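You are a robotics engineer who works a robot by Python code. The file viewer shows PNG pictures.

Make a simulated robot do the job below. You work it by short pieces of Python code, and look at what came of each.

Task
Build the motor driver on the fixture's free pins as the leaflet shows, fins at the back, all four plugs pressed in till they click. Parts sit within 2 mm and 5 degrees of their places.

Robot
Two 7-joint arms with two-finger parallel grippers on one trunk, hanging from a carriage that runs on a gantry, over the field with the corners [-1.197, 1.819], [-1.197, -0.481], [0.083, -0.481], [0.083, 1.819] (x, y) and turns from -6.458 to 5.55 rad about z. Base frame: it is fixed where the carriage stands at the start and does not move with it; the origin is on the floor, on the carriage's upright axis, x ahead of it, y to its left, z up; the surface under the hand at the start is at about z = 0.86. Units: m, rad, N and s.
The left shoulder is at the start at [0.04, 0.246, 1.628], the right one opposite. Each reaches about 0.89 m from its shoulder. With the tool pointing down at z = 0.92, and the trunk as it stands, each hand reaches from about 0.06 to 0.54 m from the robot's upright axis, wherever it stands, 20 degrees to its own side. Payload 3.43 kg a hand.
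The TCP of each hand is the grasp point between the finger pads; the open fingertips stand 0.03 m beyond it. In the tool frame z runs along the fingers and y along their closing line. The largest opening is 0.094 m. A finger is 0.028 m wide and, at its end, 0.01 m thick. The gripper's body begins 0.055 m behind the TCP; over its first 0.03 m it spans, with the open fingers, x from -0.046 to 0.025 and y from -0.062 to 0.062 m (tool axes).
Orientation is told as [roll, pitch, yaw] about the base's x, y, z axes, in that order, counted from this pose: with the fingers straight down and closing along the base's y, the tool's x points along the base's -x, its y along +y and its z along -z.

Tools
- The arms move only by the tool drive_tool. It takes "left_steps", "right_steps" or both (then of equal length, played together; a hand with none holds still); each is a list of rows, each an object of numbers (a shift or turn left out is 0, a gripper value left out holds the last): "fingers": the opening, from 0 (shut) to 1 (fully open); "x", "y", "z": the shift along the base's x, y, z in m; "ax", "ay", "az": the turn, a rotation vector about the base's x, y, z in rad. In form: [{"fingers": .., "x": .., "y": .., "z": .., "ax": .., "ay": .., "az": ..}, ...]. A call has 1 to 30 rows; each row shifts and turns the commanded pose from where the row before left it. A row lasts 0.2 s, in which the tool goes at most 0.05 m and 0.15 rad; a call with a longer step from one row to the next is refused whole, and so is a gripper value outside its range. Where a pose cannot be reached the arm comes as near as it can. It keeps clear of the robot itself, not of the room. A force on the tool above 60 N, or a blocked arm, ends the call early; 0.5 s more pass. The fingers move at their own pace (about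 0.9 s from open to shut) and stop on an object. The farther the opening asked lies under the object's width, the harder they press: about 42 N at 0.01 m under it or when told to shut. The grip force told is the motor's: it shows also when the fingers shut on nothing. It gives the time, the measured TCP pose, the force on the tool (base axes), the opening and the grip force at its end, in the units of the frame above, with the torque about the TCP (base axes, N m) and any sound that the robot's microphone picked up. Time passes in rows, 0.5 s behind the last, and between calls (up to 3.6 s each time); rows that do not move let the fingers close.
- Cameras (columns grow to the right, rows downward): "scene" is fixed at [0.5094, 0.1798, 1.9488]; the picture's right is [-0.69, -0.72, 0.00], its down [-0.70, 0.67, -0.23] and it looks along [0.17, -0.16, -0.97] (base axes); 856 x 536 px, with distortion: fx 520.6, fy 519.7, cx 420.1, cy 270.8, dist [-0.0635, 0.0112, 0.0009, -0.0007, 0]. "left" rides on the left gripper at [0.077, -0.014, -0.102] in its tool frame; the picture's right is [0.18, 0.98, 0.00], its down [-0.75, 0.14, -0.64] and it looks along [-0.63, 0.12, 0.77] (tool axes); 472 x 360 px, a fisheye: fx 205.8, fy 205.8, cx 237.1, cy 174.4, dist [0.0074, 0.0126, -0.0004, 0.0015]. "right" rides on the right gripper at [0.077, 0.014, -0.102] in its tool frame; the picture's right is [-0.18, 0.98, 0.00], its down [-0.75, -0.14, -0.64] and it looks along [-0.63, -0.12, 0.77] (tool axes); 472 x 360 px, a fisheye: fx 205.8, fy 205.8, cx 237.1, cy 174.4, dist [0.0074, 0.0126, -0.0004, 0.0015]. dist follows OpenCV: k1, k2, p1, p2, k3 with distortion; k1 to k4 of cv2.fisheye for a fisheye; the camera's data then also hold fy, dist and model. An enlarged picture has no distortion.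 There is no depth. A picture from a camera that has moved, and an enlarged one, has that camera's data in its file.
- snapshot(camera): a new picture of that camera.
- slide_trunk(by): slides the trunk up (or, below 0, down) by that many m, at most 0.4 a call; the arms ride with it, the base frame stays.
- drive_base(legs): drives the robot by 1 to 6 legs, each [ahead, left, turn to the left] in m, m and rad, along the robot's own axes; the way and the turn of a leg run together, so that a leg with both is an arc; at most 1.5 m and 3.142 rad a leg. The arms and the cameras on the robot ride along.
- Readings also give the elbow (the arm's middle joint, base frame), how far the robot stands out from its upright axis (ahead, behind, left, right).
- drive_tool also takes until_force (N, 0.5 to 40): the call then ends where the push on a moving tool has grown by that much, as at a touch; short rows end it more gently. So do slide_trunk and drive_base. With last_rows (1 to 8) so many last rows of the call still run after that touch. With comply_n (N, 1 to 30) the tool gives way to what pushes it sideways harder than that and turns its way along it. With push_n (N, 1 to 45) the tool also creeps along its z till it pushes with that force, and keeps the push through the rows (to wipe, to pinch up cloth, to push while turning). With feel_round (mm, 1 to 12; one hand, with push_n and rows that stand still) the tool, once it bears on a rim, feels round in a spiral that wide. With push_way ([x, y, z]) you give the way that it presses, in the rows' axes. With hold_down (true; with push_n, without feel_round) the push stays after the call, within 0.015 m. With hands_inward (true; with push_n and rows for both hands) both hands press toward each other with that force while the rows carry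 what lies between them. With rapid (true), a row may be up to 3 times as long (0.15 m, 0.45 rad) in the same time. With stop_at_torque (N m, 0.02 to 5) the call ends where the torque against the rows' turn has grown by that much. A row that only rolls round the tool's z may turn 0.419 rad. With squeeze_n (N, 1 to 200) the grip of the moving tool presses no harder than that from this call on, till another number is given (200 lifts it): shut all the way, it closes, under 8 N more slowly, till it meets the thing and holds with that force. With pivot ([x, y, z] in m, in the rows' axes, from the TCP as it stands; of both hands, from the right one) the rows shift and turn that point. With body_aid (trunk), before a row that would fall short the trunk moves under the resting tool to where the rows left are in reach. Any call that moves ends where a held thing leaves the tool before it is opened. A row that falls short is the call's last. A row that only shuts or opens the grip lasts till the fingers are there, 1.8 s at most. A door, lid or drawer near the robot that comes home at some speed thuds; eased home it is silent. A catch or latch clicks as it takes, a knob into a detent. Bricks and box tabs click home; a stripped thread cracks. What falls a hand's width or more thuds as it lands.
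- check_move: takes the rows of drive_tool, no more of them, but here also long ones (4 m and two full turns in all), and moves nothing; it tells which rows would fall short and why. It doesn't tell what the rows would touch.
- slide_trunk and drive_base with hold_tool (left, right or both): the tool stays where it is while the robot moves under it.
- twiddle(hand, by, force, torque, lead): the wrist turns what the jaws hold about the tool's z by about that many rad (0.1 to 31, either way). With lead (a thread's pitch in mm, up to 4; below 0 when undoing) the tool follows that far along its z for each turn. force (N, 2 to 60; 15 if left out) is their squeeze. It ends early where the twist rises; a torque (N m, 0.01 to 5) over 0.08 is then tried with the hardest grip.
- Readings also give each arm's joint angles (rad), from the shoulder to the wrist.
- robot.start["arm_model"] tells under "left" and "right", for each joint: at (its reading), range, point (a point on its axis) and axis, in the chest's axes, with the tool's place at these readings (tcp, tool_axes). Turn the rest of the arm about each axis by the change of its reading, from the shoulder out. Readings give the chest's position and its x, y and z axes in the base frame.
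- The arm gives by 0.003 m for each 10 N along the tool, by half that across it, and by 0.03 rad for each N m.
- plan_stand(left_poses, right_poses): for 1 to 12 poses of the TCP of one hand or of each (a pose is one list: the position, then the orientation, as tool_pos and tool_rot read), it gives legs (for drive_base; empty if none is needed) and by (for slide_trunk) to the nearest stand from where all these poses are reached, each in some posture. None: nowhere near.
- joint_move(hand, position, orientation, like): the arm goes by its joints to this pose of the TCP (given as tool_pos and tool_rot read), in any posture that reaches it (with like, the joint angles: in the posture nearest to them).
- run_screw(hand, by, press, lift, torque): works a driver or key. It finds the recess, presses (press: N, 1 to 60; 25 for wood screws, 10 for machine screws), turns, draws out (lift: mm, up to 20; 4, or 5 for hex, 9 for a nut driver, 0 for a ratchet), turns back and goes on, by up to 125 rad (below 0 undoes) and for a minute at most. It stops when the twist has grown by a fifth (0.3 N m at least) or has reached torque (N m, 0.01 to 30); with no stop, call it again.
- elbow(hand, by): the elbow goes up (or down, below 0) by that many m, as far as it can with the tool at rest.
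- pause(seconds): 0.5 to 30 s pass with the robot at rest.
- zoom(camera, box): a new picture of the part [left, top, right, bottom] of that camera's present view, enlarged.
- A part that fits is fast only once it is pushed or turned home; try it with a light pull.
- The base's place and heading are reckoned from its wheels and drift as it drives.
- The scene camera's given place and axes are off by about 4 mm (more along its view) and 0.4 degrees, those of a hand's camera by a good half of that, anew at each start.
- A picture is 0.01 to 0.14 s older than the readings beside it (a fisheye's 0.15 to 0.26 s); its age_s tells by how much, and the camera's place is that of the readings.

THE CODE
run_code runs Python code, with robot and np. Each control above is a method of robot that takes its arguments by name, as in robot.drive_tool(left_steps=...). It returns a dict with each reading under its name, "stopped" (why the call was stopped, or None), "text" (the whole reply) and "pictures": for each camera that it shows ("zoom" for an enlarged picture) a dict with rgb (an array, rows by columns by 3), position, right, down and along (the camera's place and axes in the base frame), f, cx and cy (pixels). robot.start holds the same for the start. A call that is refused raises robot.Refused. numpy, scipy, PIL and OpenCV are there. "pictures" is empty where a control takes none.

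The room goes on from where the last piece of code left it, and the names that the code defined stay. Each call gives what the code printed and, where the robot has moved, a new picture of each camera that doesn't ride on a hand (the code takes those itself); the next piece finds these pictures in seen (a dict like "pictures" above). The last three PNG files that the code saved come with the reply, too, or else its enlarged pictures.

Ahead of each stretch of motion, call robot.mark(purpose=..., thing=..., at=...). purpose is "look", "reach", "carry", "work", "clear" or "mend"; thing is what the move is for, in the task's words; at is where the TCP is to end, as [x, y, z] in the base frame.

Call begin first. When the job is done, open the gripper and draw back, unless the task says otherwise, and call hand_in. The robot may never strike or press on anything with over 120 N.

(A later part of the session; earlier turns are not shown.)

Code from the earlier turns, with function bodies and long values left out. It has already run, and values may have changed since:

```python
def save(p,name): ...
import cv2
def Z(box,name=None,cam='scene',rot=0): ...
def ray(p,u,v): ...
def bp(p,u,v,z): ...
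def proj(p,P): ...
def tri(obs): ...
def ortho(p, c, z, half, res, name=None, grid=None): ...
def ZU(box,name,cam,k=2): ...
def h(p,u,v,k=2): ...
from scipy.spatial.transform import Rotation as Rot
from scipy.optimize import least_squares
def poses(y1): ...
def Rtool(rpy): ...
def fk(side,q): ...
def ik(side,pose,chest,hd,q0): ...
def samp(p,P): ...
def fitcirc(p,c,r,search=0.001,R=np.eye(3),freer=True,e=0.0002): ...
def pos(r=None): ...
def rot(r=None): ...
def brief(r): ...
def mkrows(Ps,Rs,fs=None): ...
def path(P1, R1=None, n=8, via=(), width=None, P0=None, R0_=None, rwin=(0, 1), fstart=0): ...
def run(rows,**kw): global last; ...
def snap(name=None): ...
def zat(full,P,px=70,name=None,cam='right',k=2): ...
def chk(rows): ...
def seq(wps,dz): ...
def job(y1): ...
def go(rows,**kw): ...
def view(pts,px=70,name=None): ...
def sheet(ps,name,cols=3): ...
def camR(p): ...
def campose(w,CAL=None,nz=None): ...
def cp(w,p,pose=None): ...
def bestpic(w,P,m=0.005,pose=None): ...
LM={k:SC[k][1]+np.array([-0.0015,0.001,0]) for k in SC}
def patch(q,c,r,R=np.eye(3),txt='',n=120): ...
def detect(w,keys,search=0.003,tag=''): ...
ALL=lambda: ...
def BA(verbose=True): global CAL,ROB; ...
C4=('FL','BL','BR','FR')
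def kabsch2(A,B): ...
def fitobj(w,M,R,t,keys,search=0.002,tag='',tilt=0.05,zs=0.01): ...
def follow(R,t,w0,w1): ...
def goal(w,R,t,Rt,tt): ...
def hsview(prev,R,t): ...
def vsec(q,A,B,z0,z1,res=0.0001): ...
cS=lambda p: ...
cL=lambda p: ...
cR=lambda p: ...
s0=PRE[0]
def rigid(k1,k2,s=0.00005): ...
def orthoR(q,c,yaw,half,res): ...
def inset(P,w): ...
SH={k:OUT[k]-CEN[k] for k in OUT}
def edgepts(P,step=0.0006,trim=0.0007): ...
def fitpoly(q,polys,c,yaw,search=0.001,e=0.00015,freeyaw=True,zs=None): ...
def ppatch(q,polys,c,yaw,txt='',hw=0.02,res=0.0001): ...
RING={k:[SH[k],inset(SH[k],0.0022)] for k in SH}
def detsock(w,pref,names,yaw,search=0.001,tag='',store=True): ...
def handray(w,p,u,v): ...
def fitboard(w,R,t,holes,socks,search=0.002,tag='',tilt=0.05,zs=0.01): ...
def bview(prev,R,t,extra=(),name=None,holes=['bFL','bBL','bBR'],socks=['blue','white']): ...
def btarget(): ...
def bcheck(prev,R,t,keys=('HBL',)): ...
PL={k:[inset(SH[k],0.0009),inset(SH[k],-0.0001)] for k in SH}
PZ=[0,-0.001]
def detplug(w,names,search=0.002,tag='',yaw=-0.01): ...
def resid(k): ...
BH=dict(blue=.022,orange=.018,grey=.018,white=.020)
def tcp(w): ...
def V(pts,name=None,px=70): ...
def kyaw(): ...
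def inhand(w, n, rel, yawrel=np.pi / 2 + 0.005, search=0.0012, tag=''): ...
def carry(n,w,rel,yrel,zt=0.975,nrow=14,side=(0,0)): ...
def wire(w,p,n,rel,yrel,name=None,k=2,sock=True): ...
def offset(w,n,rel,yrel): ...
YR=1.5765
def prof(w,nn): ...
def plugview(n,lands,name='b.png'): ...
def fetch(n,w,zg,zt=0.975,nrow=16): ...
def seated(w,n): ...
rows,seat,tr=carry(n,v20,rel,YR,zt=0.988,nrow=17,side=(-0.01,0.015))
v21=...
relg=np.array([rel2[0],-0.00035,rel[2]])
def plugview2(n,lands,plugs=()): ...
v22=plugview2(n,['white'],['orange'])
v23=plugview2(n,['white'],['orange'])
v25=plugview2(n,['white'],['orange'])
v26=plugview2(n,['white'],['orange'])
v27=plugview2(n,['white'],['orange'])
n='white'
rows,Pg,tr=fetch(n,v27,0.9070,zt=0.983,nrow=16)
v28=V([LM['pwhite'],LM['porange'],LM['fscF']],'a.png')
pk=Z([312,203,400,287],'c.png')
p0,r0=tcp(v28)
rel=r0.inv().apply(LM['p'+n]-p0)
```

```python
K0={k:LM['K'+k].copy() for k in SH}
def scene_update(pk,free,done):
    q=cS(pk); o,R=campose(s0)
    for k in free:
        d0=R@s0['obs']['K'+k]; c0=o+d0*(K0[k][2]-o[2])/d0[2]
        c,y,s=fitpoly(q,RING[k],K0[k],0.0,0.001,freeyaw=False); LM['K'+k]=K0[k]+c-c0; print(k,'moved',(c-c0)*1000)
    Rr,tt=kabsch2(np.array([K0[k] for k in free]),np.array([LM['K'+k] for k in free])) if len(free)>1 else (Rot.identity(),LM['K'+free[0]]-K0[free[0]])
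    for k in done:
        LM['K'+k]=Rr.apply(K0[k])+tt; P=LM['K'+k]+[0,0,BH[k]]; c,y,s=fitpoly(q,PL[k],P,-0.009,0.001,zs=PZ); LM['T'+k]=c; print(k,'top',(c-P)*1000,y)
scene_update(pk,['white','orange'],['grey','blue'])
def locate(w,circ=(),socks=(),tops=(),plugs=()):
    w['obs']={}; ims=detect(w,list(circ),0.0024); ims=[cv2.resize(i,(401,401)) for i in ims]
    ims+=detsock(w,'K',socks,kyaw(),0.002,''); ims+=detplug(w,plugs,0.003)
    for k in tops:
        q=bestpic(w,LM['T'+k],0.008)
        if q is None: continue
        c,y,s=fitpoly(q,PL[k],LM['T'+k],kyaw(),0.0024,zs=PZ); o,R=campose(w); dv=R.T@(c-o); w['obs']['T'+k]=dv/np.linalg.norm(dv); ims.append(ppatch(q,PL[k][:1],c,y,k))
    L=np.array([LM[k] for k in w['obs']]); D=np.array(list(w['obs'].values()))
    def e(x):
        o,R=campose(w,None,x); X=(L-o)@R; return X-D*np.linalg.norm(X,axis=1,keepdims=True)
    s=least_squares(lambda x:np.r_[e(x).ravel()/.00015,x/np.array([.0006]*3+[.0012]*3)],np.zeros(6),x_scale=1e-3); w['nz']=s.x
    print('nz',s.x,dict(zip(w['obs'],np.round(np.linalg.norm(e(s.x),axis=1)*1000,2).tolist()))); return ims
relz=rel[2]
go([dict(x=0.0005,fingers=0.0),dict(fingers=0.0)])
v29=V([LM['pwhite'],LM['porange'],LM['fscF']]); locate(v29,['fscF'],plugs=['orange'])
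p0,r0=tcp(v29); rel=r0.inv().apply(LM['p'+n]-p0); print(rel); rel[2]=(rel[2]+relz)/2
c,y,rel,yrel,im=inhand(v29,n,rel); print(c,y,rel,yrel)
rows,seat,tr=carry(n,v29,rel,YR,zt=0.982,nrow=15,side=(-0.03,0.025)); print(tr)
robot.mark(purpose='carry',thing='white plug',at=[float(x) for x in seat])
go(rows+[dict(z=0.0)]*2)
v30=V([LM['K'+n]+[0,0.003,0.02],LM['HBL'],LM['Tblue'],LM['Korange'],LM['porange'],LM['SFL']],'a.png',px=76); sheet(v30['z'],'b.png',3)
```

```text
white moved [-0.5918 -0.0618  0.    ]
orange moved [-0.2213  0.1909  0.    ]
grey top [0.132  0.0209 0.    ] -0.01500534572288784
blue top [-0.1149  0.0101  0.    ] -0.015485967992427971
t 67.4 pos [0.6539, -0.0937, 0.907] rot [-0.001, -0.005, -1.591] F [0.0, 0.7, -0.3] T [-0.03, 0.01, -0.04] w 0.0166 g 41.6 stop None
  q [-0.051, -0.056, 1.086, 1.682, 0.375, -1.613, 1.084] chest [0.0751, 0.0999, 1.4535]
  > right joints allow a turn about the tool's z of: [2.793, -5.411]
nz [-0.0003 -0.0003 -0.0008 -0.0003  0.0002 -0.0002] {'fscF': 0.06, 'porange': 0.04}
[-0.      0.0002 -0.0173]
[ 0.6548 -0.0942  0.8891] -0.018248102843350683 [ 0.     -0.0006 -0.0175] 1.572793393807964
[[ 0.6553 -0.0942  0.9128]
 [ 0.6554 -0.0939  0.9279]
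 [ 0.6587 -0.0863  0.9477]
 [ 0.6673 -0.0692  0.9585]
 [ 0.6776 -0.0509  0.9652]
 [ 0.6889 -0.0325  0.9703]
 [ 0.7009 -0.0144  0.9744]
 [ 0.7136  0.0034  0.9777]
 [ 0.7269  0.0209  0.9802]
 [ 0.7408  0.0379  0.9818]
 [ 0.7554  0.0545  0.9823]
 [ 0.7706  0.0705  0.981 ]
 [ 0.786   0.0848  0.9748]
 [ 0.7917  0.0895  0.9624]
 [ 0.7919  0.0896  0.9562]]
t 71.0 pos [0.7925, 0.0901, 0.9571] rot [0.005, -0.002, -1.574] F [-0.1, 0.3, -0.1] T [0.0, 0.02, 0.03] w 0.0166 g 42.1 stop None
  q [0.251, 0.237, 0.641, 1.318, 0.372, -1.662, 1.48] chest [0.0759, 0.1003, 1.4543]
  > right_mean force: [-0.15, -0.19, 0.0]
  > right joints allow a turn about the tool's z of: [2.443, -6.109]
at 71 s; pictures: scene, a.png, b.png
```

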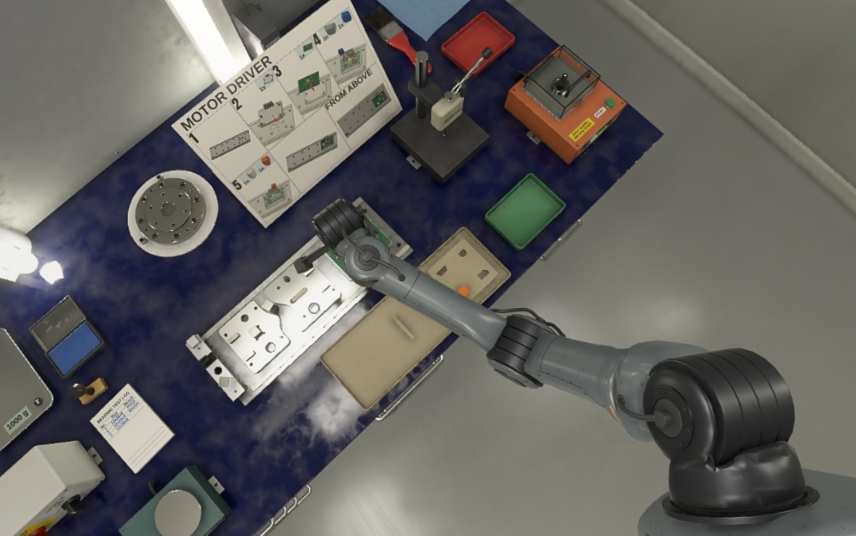

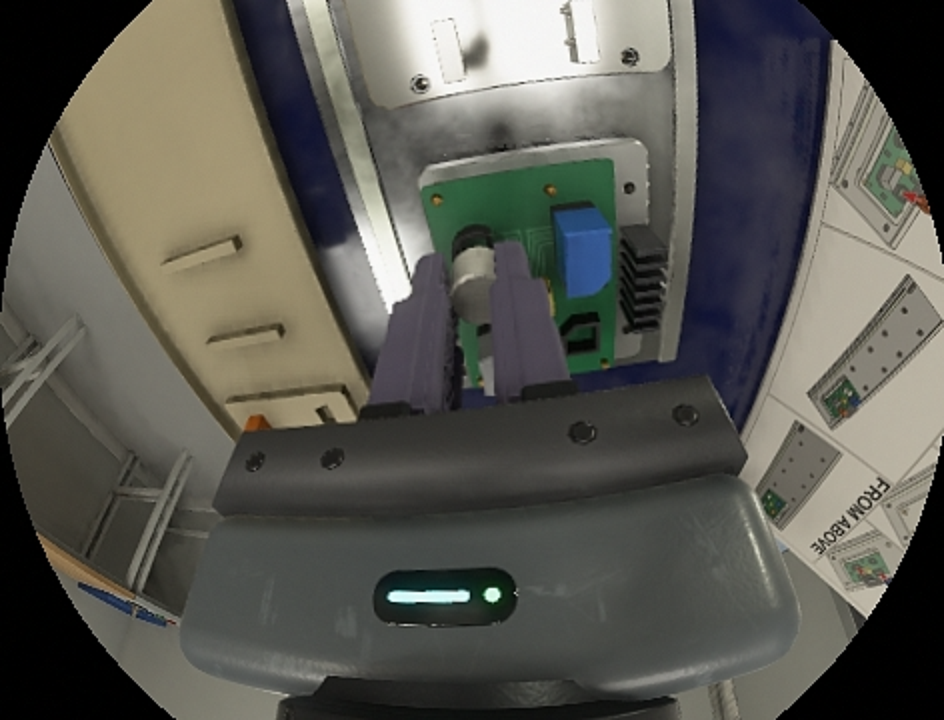

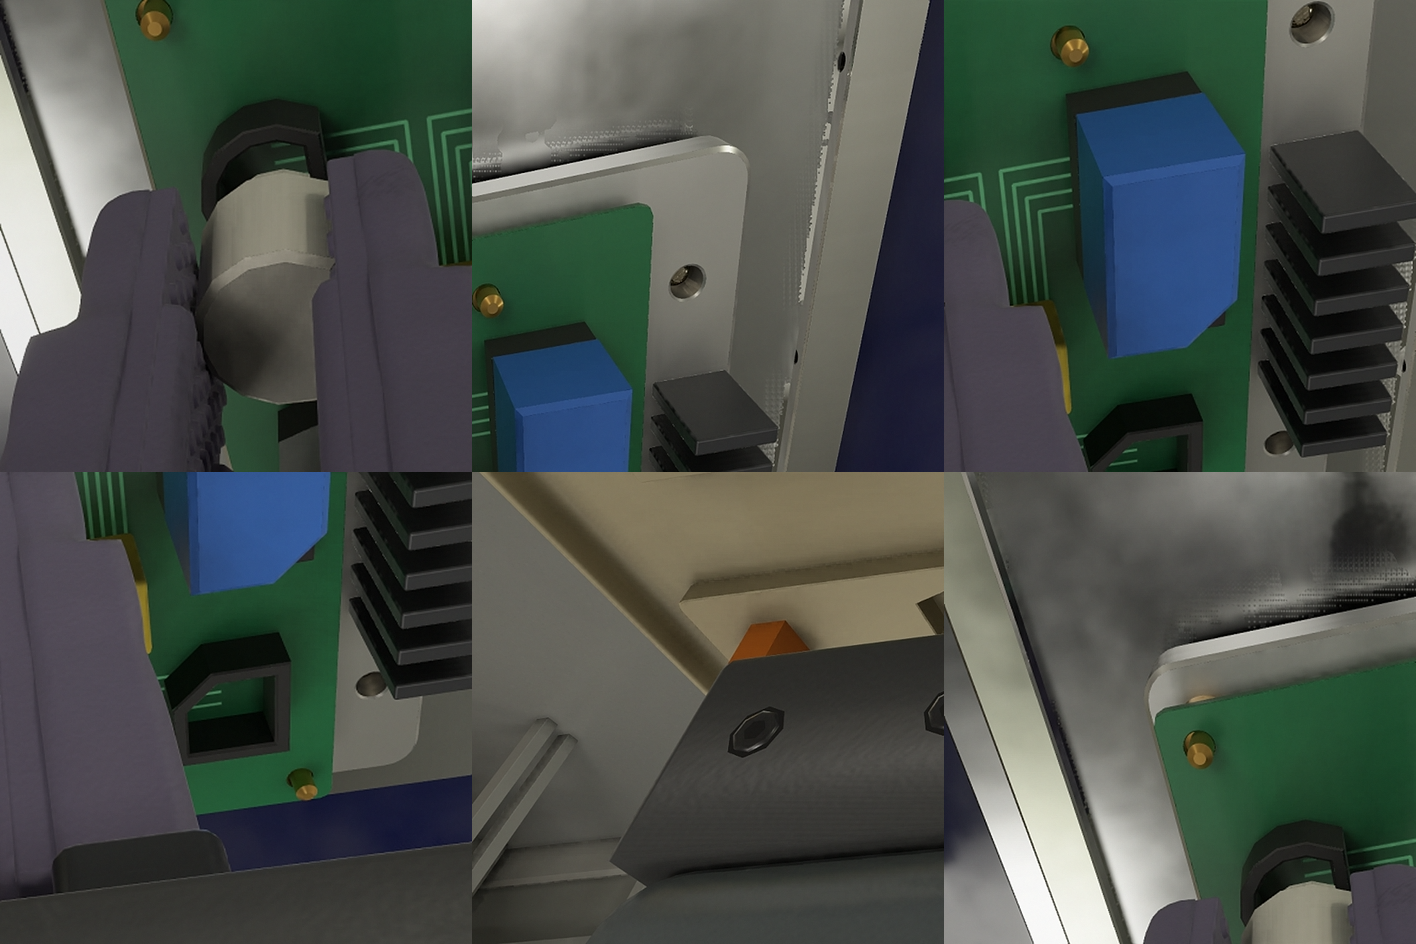

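```python
kyaw=lambda:-0.009
ims=locate(v30,['HBL'],['orange'],['blue'])
c,y,rel2,yrel2,im=inhand(v30,n,rel); print(rel,yrel,rel2,yrel2); sheet(ims+[im],'a.png',4)
relg=rel2.copy()
wire(v30,v30['z'][0],n,relg,YR,'b.png'); e,ey=offset(v30,n,relg,YR)
```

```text
nz [-0.0012  0.0006  0.0003 -0.0001 -0.0002  0.0009] {'HBL': 0.15, 'Korange': 0.22, 'Tblue': 0.29}
[ 0.     -0.0006 -0.0175] 1.572793393807964 [ 0.     -0.0005 -0.0175] 1.5813700513433893
white shoulder - socket [ 1.211  -0.1011 14.3285] mm; yaw 0.0114 tcp [0.7928 0.0895 0.9571] [ 0.0064  0.0007 -1.5741]
at 71 s; pictures: a.png, b.png
```

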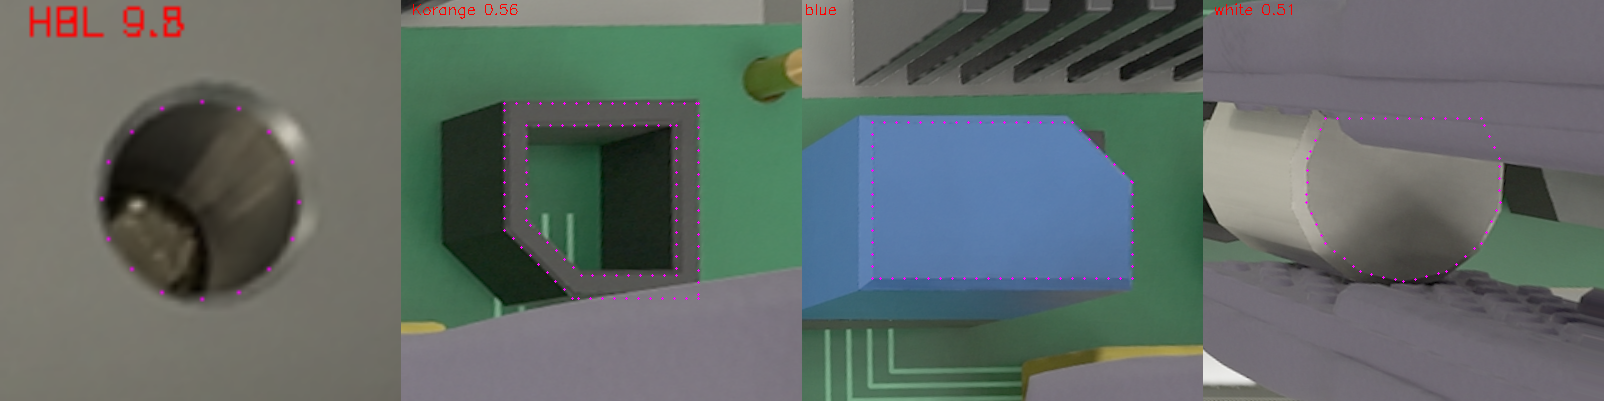

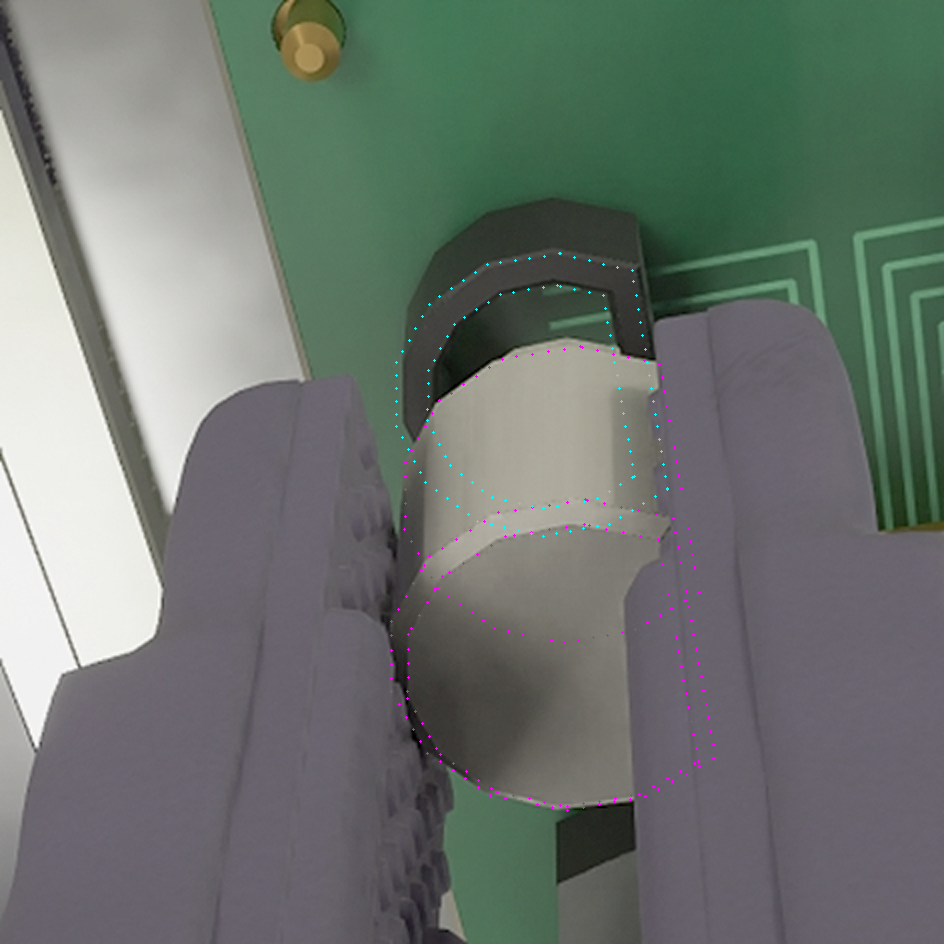

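```python
go([dict(x=-0.0007,y=0.0001,z=-0.002,az=-0.011)]+[dict(z=-0.0025)]*2+[dict(z=-0.002)]*6,until_force=8)
def pv(n,circ=('HBL',),socks=(),tops=(),plugs=()):
    w=V([LM['K'+n]+[0,0.003,0.016]]+[LM[k] for k in circ]+[LM['K'+k] for k in socks]+[LM['T'+k] for k in tops],px=76); locate(w,circ,socks,tops,plugs); return w
v31=pv(n,socks=['orange'],tops=['blue'])
wire(v31,v31['z'][0],n,relg,YR,'b.png'); e,ey=offset(v31,n,relg,YR)
```

```text
t 73.0 pos [0.791, 0.0897, 0.9476] rot [0.003, -0.001, -1.583] F [0.5, 0.4, -0.8] T [0.02, 0.0, -0.03] w 0.0166 g 41.9 stop stopped in row 7 (right hand): the force on the tool changed by as much as was asked; the commanded pose now lies on the row's line, as far along as the tool got
  q [0.253, 0.229, 0.648, 1.293, 0.375, -1.634, 1.48] chest [0.0759, 0.1003, 1.4542]
  > right joints allow a turn about the tool's z of: [3.84, -6.283]
  > stopped in row 7 (right hand): the force on the tool changed by as much as was asked; the commanded pose now lies on the row's line, as far along as the tool got
nz [-0.0001  0.0006 -0.0002 -0.0002 -0.0006  0.0004] {'HBL': 0.16, 'Korange': 0.15, 'Tblue': 0.33}
white shoulder - socket [ 0.4207 -0.5737  3.9002] mm; yaw 0.0035 tcp [0.792  0.089  0.9466] [ 0.0067 -0.0001 -1.582 ]
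at 73 s; pictures: scene, b.png
```

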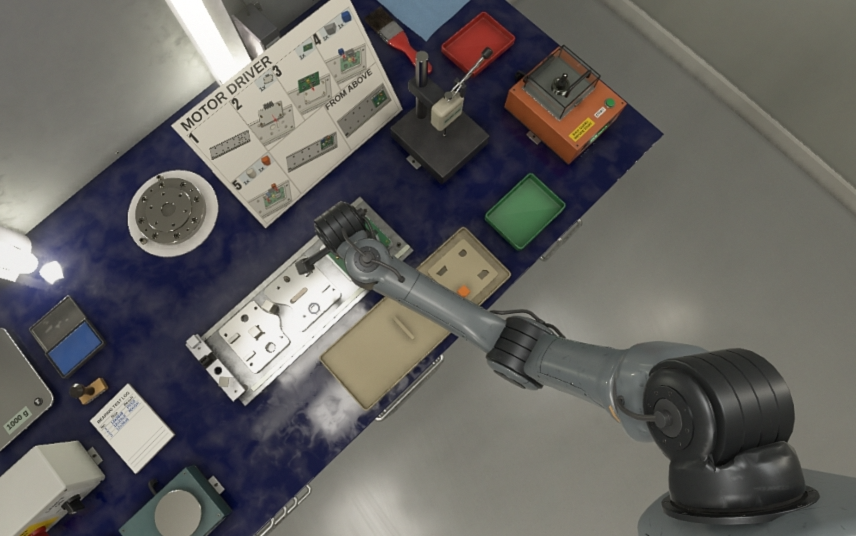

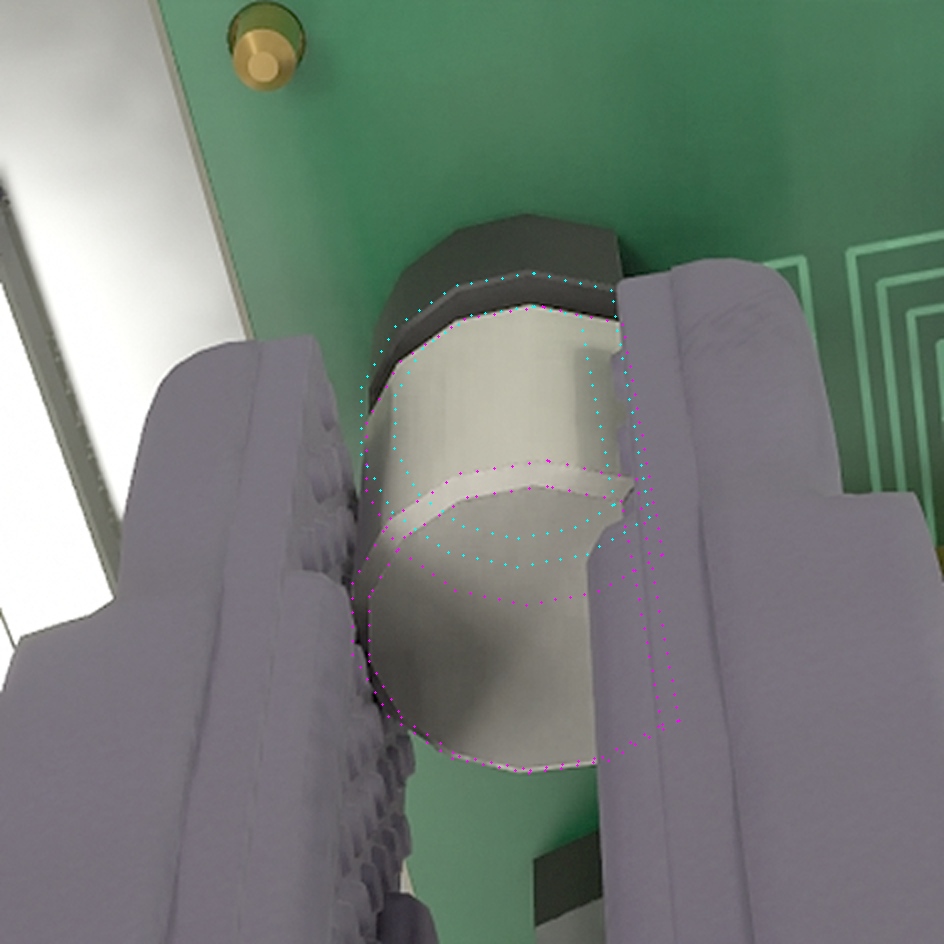

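```python
robot.mark(purpose='work',thing='white plug',at=[float(x) for x in seat])
go([dict(z=0.0)]*4,push_n=25)
v32=pv(n,socks=['orange'],tops=['blue'])
wire(v32,v32['z'][0],n,relg,YR,'b.png'); e,ey=offset(v32,n,relg,YR)
```

```text
t 74.0 pos [0.7911, 0.0895, 0.9429] rot [0.0, 0.0, -1.583] F [-8.7, -1.6, 23.4] T [-0.07, 0.3, 0.01] w 0.0166 g 42.2 stop None
  q [0.26, 0.229, 0.651, 1.272, 0.375, -1.62, 1.477] chest [0.0763, 0.1001, 1.4546]
  > right_mean force: [-5.16, -1.4, 14.47]
  > right joints allow a turn about the tool's z of: [3.84, -6.283]
  > heard: snap
nz [-0.0004  0.0006 -0.0004  0.0001 -0.0014 -0.0003] {'HBL': 0.47, 'Korange': 0.06, 'Tblue': 0.52}
white shoulder - socket [0.4994 0.0289 0.182 ] mm; yaw 0.002 tcp [0.7923 0.0896 0.9429] [ 0.0026  0.0015 -1.5835]
at 74 s; pictures: scene, b.png
```

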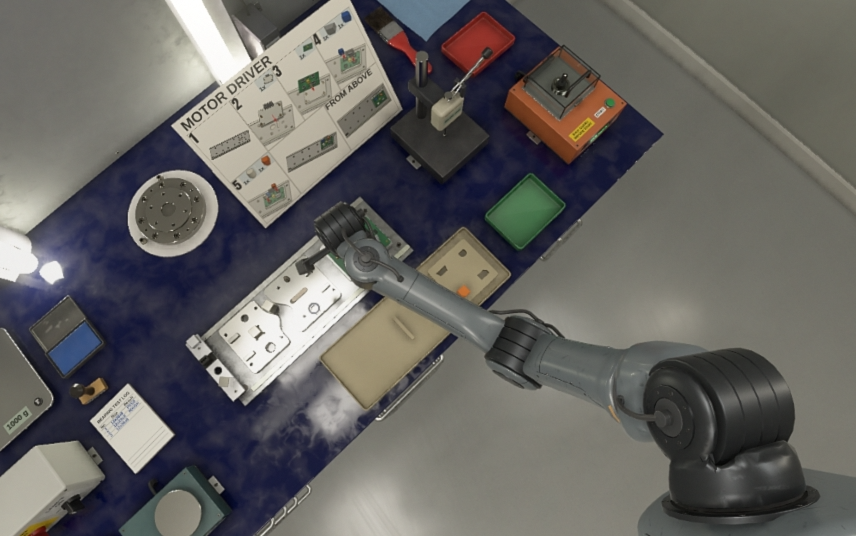

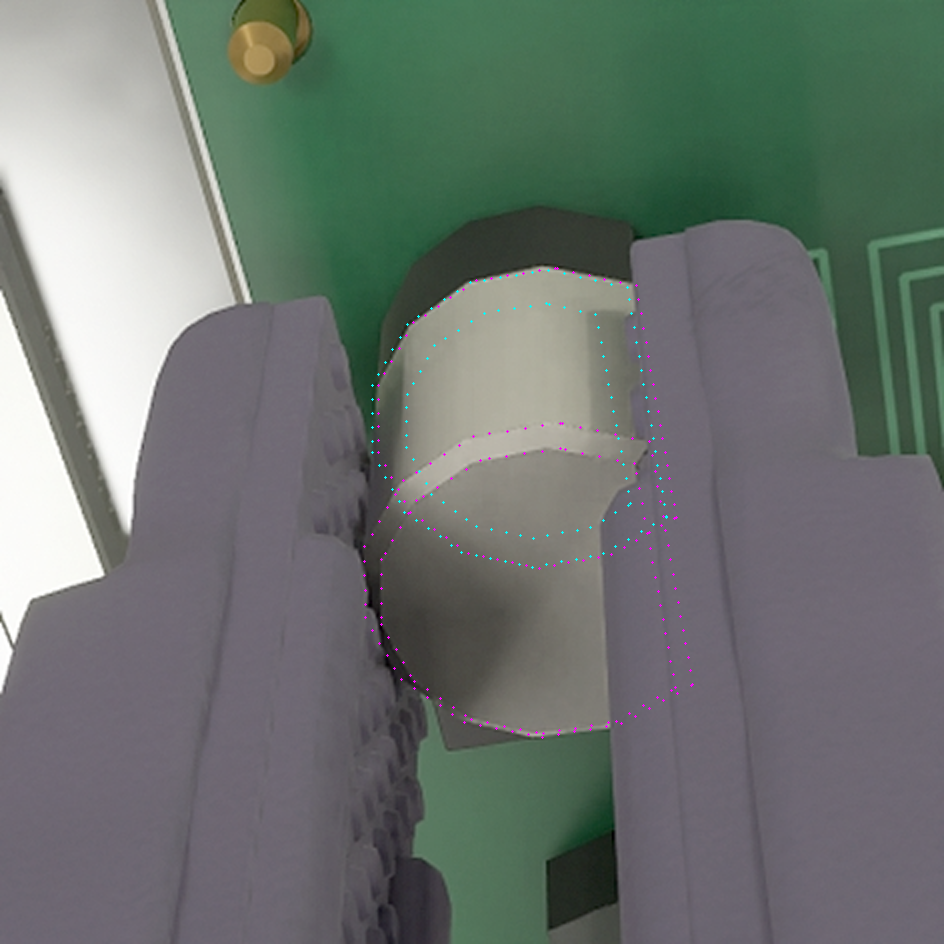

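```python
robot.mark(purpose='clear',thing='white plug',at=[float(x) for x in seat])
go([dict(z=0.0045),dict(z=0.004),dict(z=0.0017),dict(fingers=0.026/0.094)])
v33=pv(n,tops=['blue']); seated(v33,'white')
n='orange'; rows,Pg,tr=fetch(n,v33,0.9075,zt=0.98,nrow=16); print(tr)
rows[3]['fingers']=0.032/0.094
robot.mark(purpose='reach',thing='orange plug',at=[float(x) for x in Pg])
go(rows+[dict(z=0.0)])
v34=V([LM['porange'],LM['fscF']],'a.png'); sheet(v34['z']+v33['z'][:1],'b.png',3)
pk=Z([312,203,400,287],'c.png')
locate(v34,['fscF'],plugs=['orange'])
p0,r0=tcp(v34); rel=r0.inv().apply(LM['p'+n]-p0); print(rel,p0,r0.as_euler('xyz'))
scene_update(pk,['orange'],['grey','blue','white'])
```

```text
t 75.3 pos [0.7905, 0.0898, 0.9413] rot [0.003, -0.001, -1.582] F [-0.3, -0.4, 0.1] T [-0.02, -0.01, 0.0] w 0.0261 g 0.0 stop None
  q [0.258, 0.227, 0.648, 1.274, 0.379, -1.618, 1.477] chest [0.0759, 0.1004, 1.4542]
  > right joints allow a turn about the tool's z of: [3.84, -6.283]
nz [-0.0007  0.0016 -0.0001  0.0005 -0.0008  0.0003] {'HBL': 0.32, 'Tblue': 0.33}
white top - expected [0.4431 0.1331 0.    ] -0.0011213884805944974
[[ 0.7915  0.0899  0.9473]
 [ 0.7912  0.0897  0.962 ]
 [ 0.7809  0.0832  0.9777]
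 [ 0.7627  0.0719  0.9801]
 [ 0.7445  0.0605  0.9798]
 [ 0.7262  0.0491  0.9784]
 [ 0.708   0.0378  0.9764]
 [ 0.6898  0.0264  0.9739]
 [ 0.6717  0.0151  0.9709]
 [ 0.6537  0.0039  0.9673]
 [ 0.6358 -0.0073  0.9629]
 [ 0.6182 -0.0183  0.957 ]
 [ 0.602  -0.0284  0.9472]
 [ 0.5947 -0.033   0.9282]
 [ 0.5944 -0.0331  0.9135]
 [ 0.5944 -0.0331  0.9075]]
t 79.0 pos [0.593, -0.0331, 0.9075] rot [0.003, 0.0, -1.593] F [-0.4, 0.1, 0.6] T [0.01, 0.03, 0.04] w 0.032 g 0.1 stop None
  q [-0.18, -0.209, 0.887, 1.871, 0.459, -1.593, 1.182] chest [0.0759, 0.1003, 1.4543]
  > right joints allow a turn about the tool's z of: [2.443, -0.698]
nz [-0.0005  0.      0.001   0.0001 -0.      0.0009] {'fscF': 0.09, 'porange': 0.12}
[-0.0009 -0.0005 -0.0213] [ 0.5945 -0.0341  0.9084] [ 0.0053  0.0019 -1.5924]
orange moved [0.2789 0.2197 0.    ]
grey top [ 0.1002 -0.1602  0.    ] -0.01614632255297202
blue top [-0.4061  0.004   0.    ] -0.01743996812635254
white top [-0.1608 -0.1952  0.    ] -0.012881490466547175
at 79 s; pictures: scene, a.png, b.png, c.png
```

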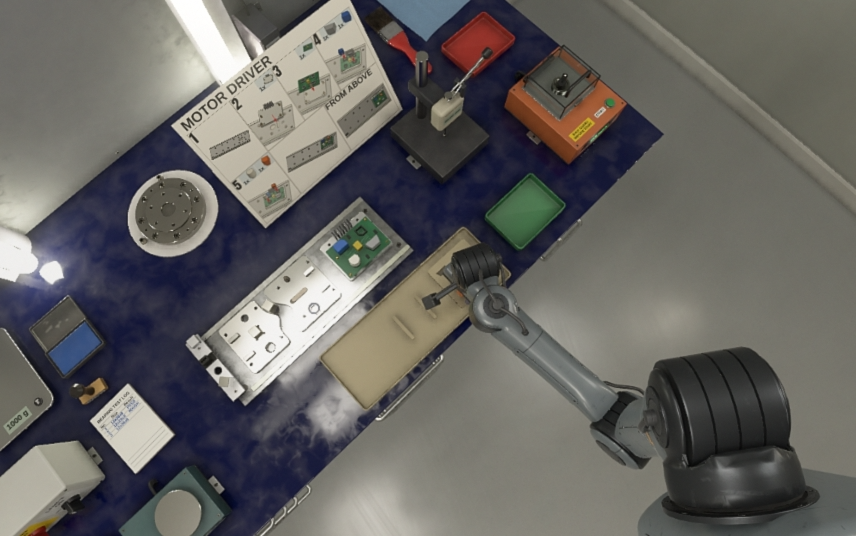

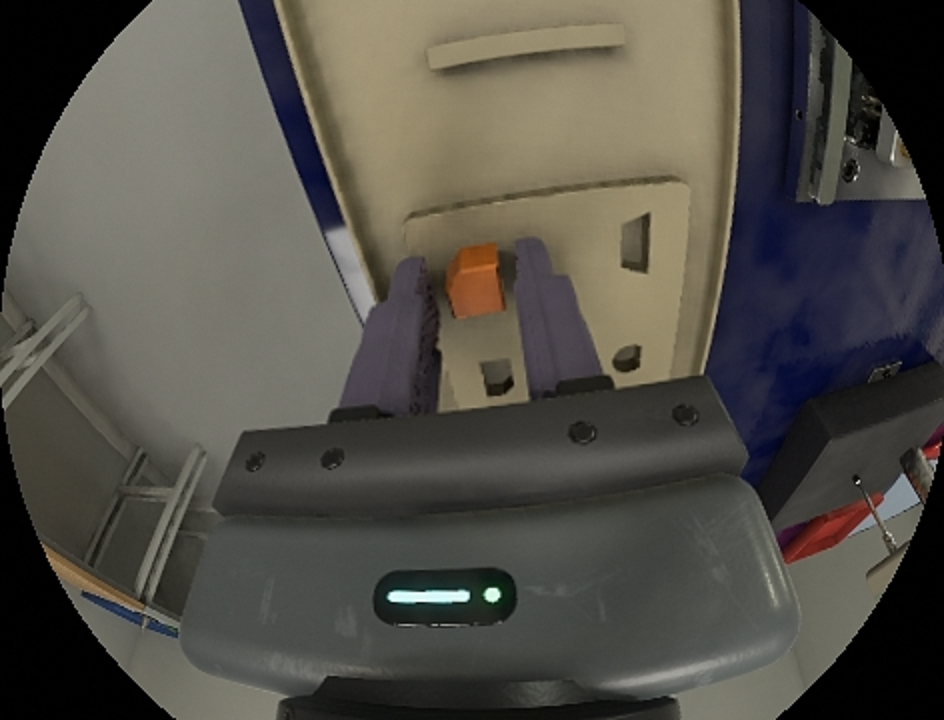

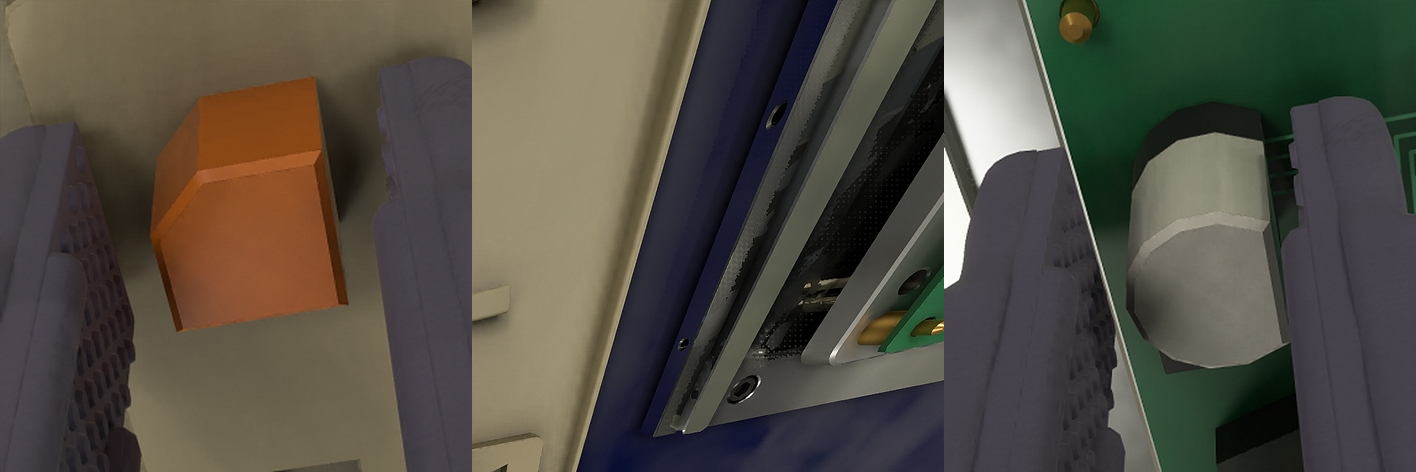

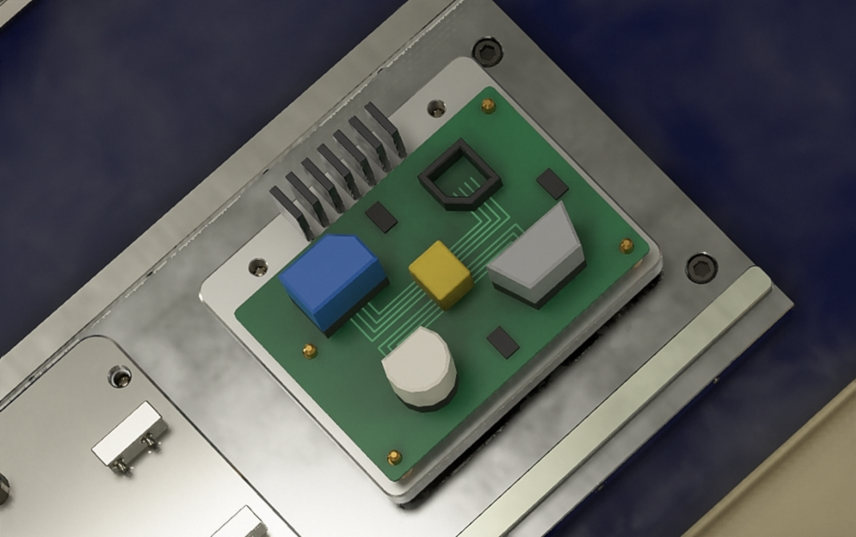

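```python
relz=rel[2]
go([dict(fingers=0.0)])
v35=V([LM['porange'],LM['fscF']]); locate(v35,['fscF'],plugs=['orange'])
p0,r0=tcp(v35); rel=r0.inv().apply(LM['p'+n]-p0); print(rel); rel[2]=(rel[2]+relz)/2
c,y,rel,yrel,im=inhand(v35,n,rel); print(c,y,rel,yrel)
rows,seat,tr=carry(n,v35,rel,YR,zt=0.989,nrow=16); print(tr)
robot.mark(purpose='carry',thing='orange plug',at=[float(x) for x in seat])
go(rows+[dict(z=0.0)]*2)
v36=pv(n,tops=['blue','white']); snap('a.png')
c,y,rel2,yrel2,im=inhand(v36,n,rel); print(rel2,yrel2); relg=np.array([rel2[0],-0.00035,rel[2]])
wire(v36,v36['z'][0],n,relg,YR,'b.png'); e,ey=offset(v36,n,relg,YR)
```

```text
t 79.8 pos [0.593, -0.0332, 0.9073] rot [-0.001, -0.005, -1.591] F [-0.3, -0.5, 0.7] T [-0.04, 0.03, 0.04] w 0.0182 g 41.9 stop None
  q [-0.188, -0.199, 0.873, 1.868, 0.463, -1.6, 1.194] chest [0.0759, 0.1003, 1.4543]
  > right_mean force: [0.04, 0.1, 0.03]
  > right joints allow a turn about the tool's z of: [2.443, -0.698]
nz [ 0.0005 -0.0005 -0.0011 -0.0002  0.0012  0.0007] {'fscF': 0.14, 'porange': 0.14}
[-0.0013 -0.0007 -0.0196]
[ 0.5939 -0.0336  0.8863] -0.006632766973399769 [-0.0008 -0.0009 -0.0205] 1.5846265737084766
[[ 0.5948 -0.0343  0.913 ]
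 [ 0.5952 -0.0342  0.9282]
 [ 0.6035 -0.0318  0.9481]
 [ 0.622  -0.0265  0.9593]
 [ 0.6423 -0.0207  0.9665]
 [ 0.6631 -0.0148  0.9722]
 [ 0.6841 -0.0087  0.9768]
 [ 0.7053 -0.0027  0.9807]
 [ 0.7265  0.0034  0.9839]
 [ 0.7479  0.0095  0.9862]
 [ 0.7693  0.0157  0.9877]
 [ 0.7908  0.0218  0.9879]
 [ 0.8122  0.028   0.9858]
 [ 0.8317  0.0335  0.9772]
 [ 0.8367  0.035   0.9634]
 [ 0.8368  0.035   0.9571]]
t 83.6 pos [0.836, 0.035, 0.959] rot [0.001, -0.001, -1.584] F [0.3, 0.1, -0.1] T [0.01, 0.01, 0.0] w 0.0182 g 41.3 stop None
  q [0.328, 0.342, 0.74, 1.138, 0.398, -1.611, 1.337] chest [0.0759, 0.1003, 1.4543]
  > right_mean force: [-0.03, -0.22, -0.38]
  > right joints allow a turn about the tool's z of: [3.84, -6.283]
nz [ 0.0005  0.0006  0.0001  0.0005 -0.0003  0.0002] {'HBL': 0.18, 'Tblue': 0.12, 'Twhite': 0.07}
[-0.0008 -0.0008 -0.0205] 1.5806035017480105
orange shoulder - socket [ 0.8015  0.8968 16.1155] mm; yaw 0.0023 tcp [0.837  0.0359 0.9597] [ 0.0014  0.0018 -1.5832]
at 84 s; pictures: scene, a.png, b.png
```

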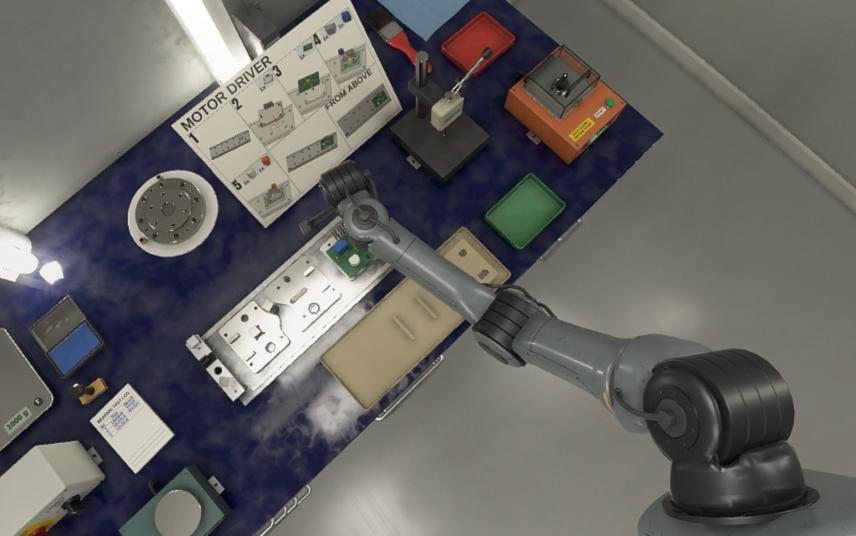

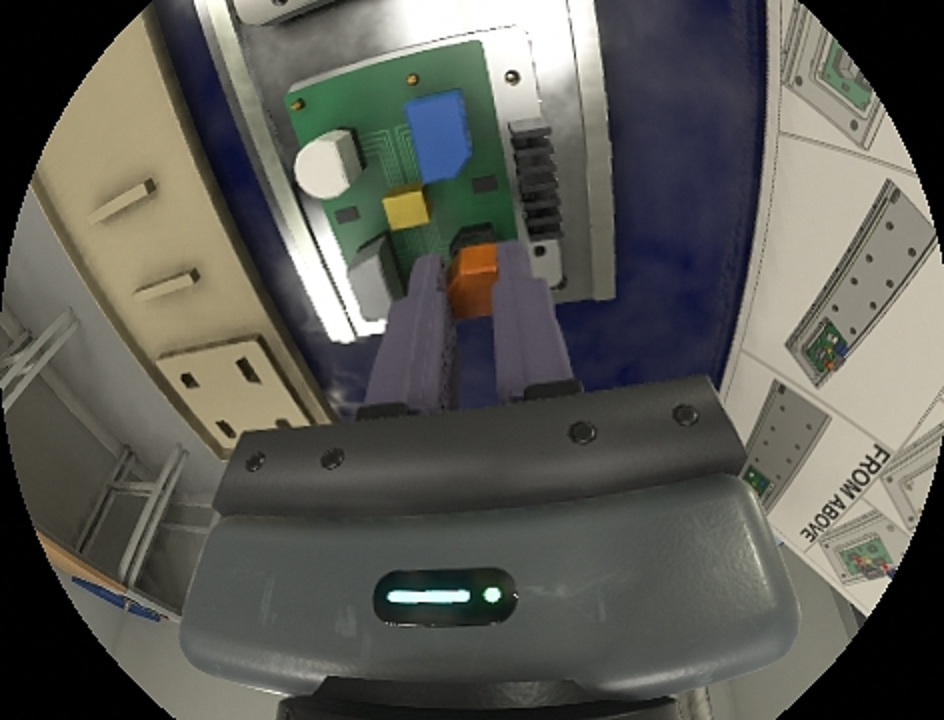

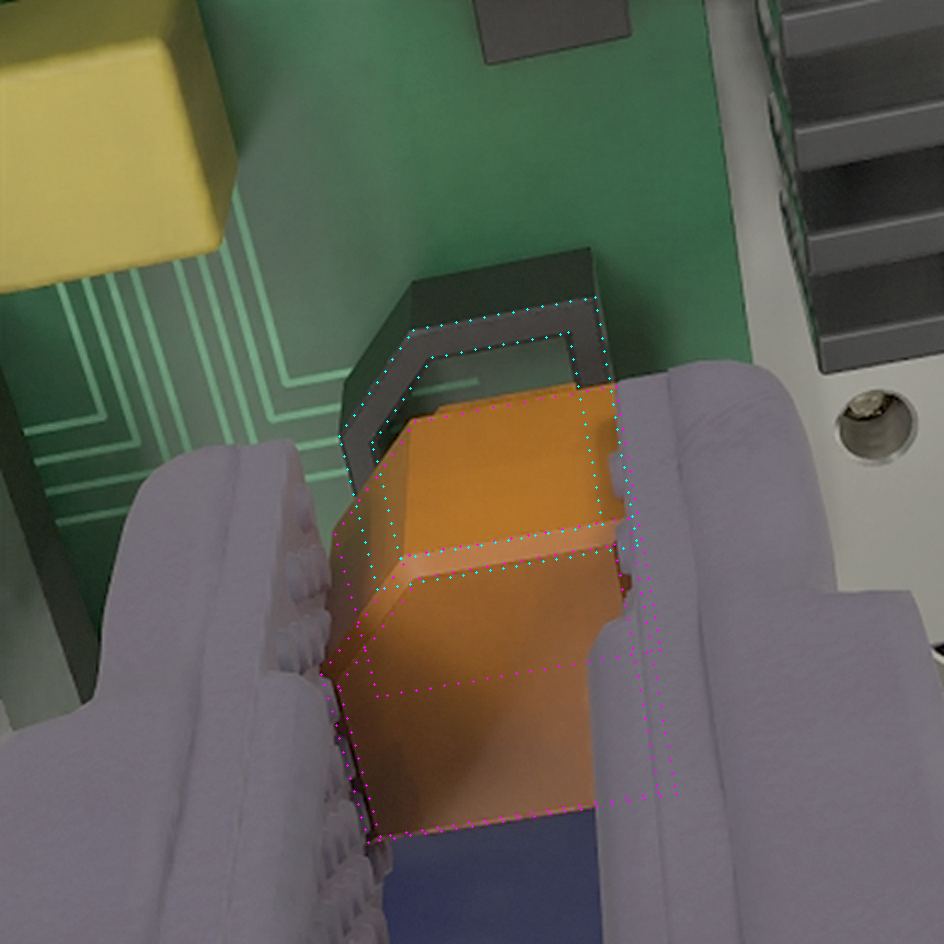

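```python
go([dict(x=-0.0005,y=-0.0009,z=-0.002)]+[dict(z=-0.003)]*2+[dict(z=-0.002)]*6,until_force=8)
v37=pv(n,tops=['blue','white'])
wire(v37,v37['z'][0],n,relg,YR,'b.png'); e,ey=offset(v37,n,relg,YR)
```

```text
t 86.0 pos [0.8355, 0.0341, 0.943] rot [-0.001, -0.003, -1.584] F [-0.4, -0.8, 0.4] T [-0.1, 0.1, -0.02] w 0.0182 g 42.0 stop stopped in row 9 (right hand): the force on the tool changed by as much as was asked; the commanded pose now lies on the row's line, as far along as the tool got
  q [0.339, 0.337, 0.754, 1.089, 0.393, -1.564, 1.332] chest [0.0759, 0.1003, 1.4542]
  > right joints allow a turn about the tool's z of: [3.84, -6.283]
  > heard: snap
  > stopped in row 9 (right hand): the force on the tool changed by as much as was asked; the commanded pose now lies on the row's line, as far along as the tool got
nz [-0.0003  0.0022 -0.      0.0003 -0.0004 -0.0003] {'HBL': 0.13, 'Tblue': 0.16, 'Twhite': 0.13}
orange shoulder - socket [ 0.2045 -0.6813 -0.0471] mm; yaw 0.0031 tcp [0.8364 0.0344 0.9436] [ 0.     -0.002  -1.5824]
at 86 s; pictures: scene, b.png
```

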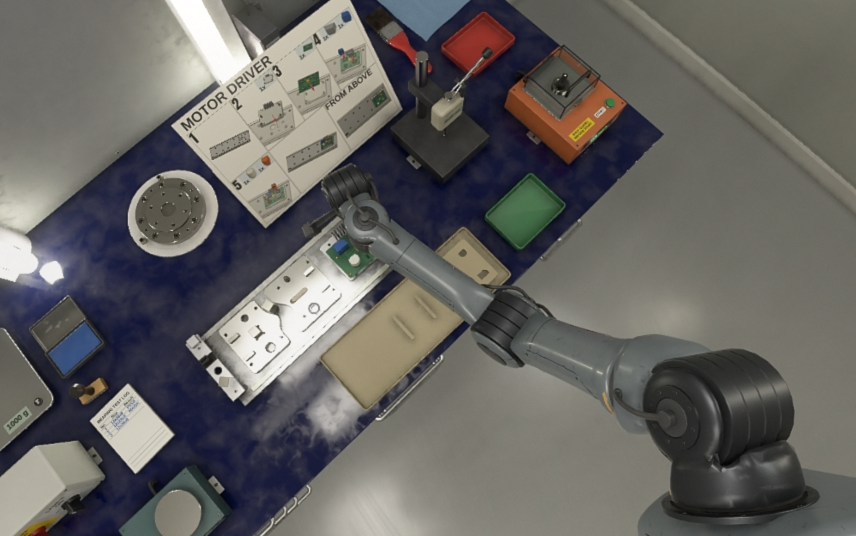

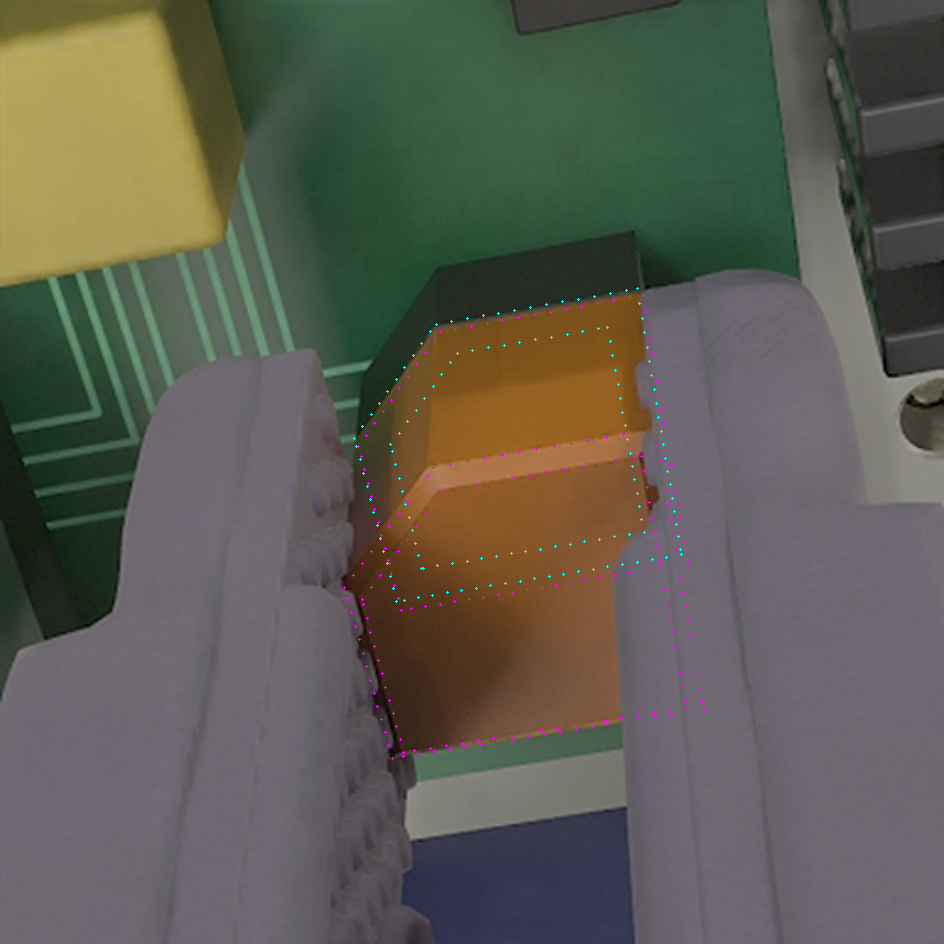

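```python
P1=np.array([0.67,0.0,0.99])
robot.mark(purpose='clear',thing='orange plug',at=[float(x) for x in P1])
p=pos()
rows=[dict(fingers=0.026/0.094)]+path(P1,None,n=11,via=[p+[0,0,0.04],p+[0,0,0.055],p+[0,0,0.06],[0.74,0.02,1.0]])+[dict(z=0.0)]
go(rows)
LM['Torange']=LM['Korange']+[0,0,.018]
vf=V([LM['Kgrey'],LM['Korange']+[0,0,.008],LM['Kblue']+[0,0,.008],LM['Kwhite'],LM['fscF'],LM['HFL']],'a.png',px=60); sheet(vf['z'],'b.png',3)
pk=Z([312,203,400,287],'c.png')
q=cS(pk); mid=np.mean([LM['f'+c] for c in C4],0)
for k in SH:
    P=K0[k]+[0,0,BH[k]]; c,y,s=fitpoly(q,PL[k],P,-0.009,0.0015,zs=PZ); print(k,'top - place',(c-P)*1000,'yaw deg',round(np.rad2deg(y),2))
for c in ('BL','BR'):
    cc,r,s=fitcirc(q,LM['H'+c],.0032,.001); print('plate hole - pin',c,(cc-LM['f'+c])*1000)
```

```text
t 89.4 pos [0.6685, 0.0007, 0.9894] rot [0.005, 0.003, -1.582] F [0.0, -0.7, -0.9] T [-0.01, -0.02, 0.0] w 0.0264 g 0.0 stop None
  q [-0.129, 0.072, 0.719, 1.874, 0.524, -1.854, 1.319] chest [0.0759, 0.1003, 1.4543]
  > right joints allow a turn about the tool's z of: [2.094, -1.396]
blue top - place [0.1749 0.2008 0.    ] yaw deg -0.94
orange top - place [ 0.5913 -0.1528  0.    ] yaw deg -0.28
grey top - place [0.6956 0.067  0.    ] yaw deg -1.13
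white top - place [ 0.4094 -0.0425  0.    ] yaw deg -0.32
plate hole - pin BL [ 0.3328 -0.045  10.3999]
plate hole - pin BR [ 0.3203 -0.0282 10.3978]
at 89 s; pictures: scene, a.png, b.png, c.png
```

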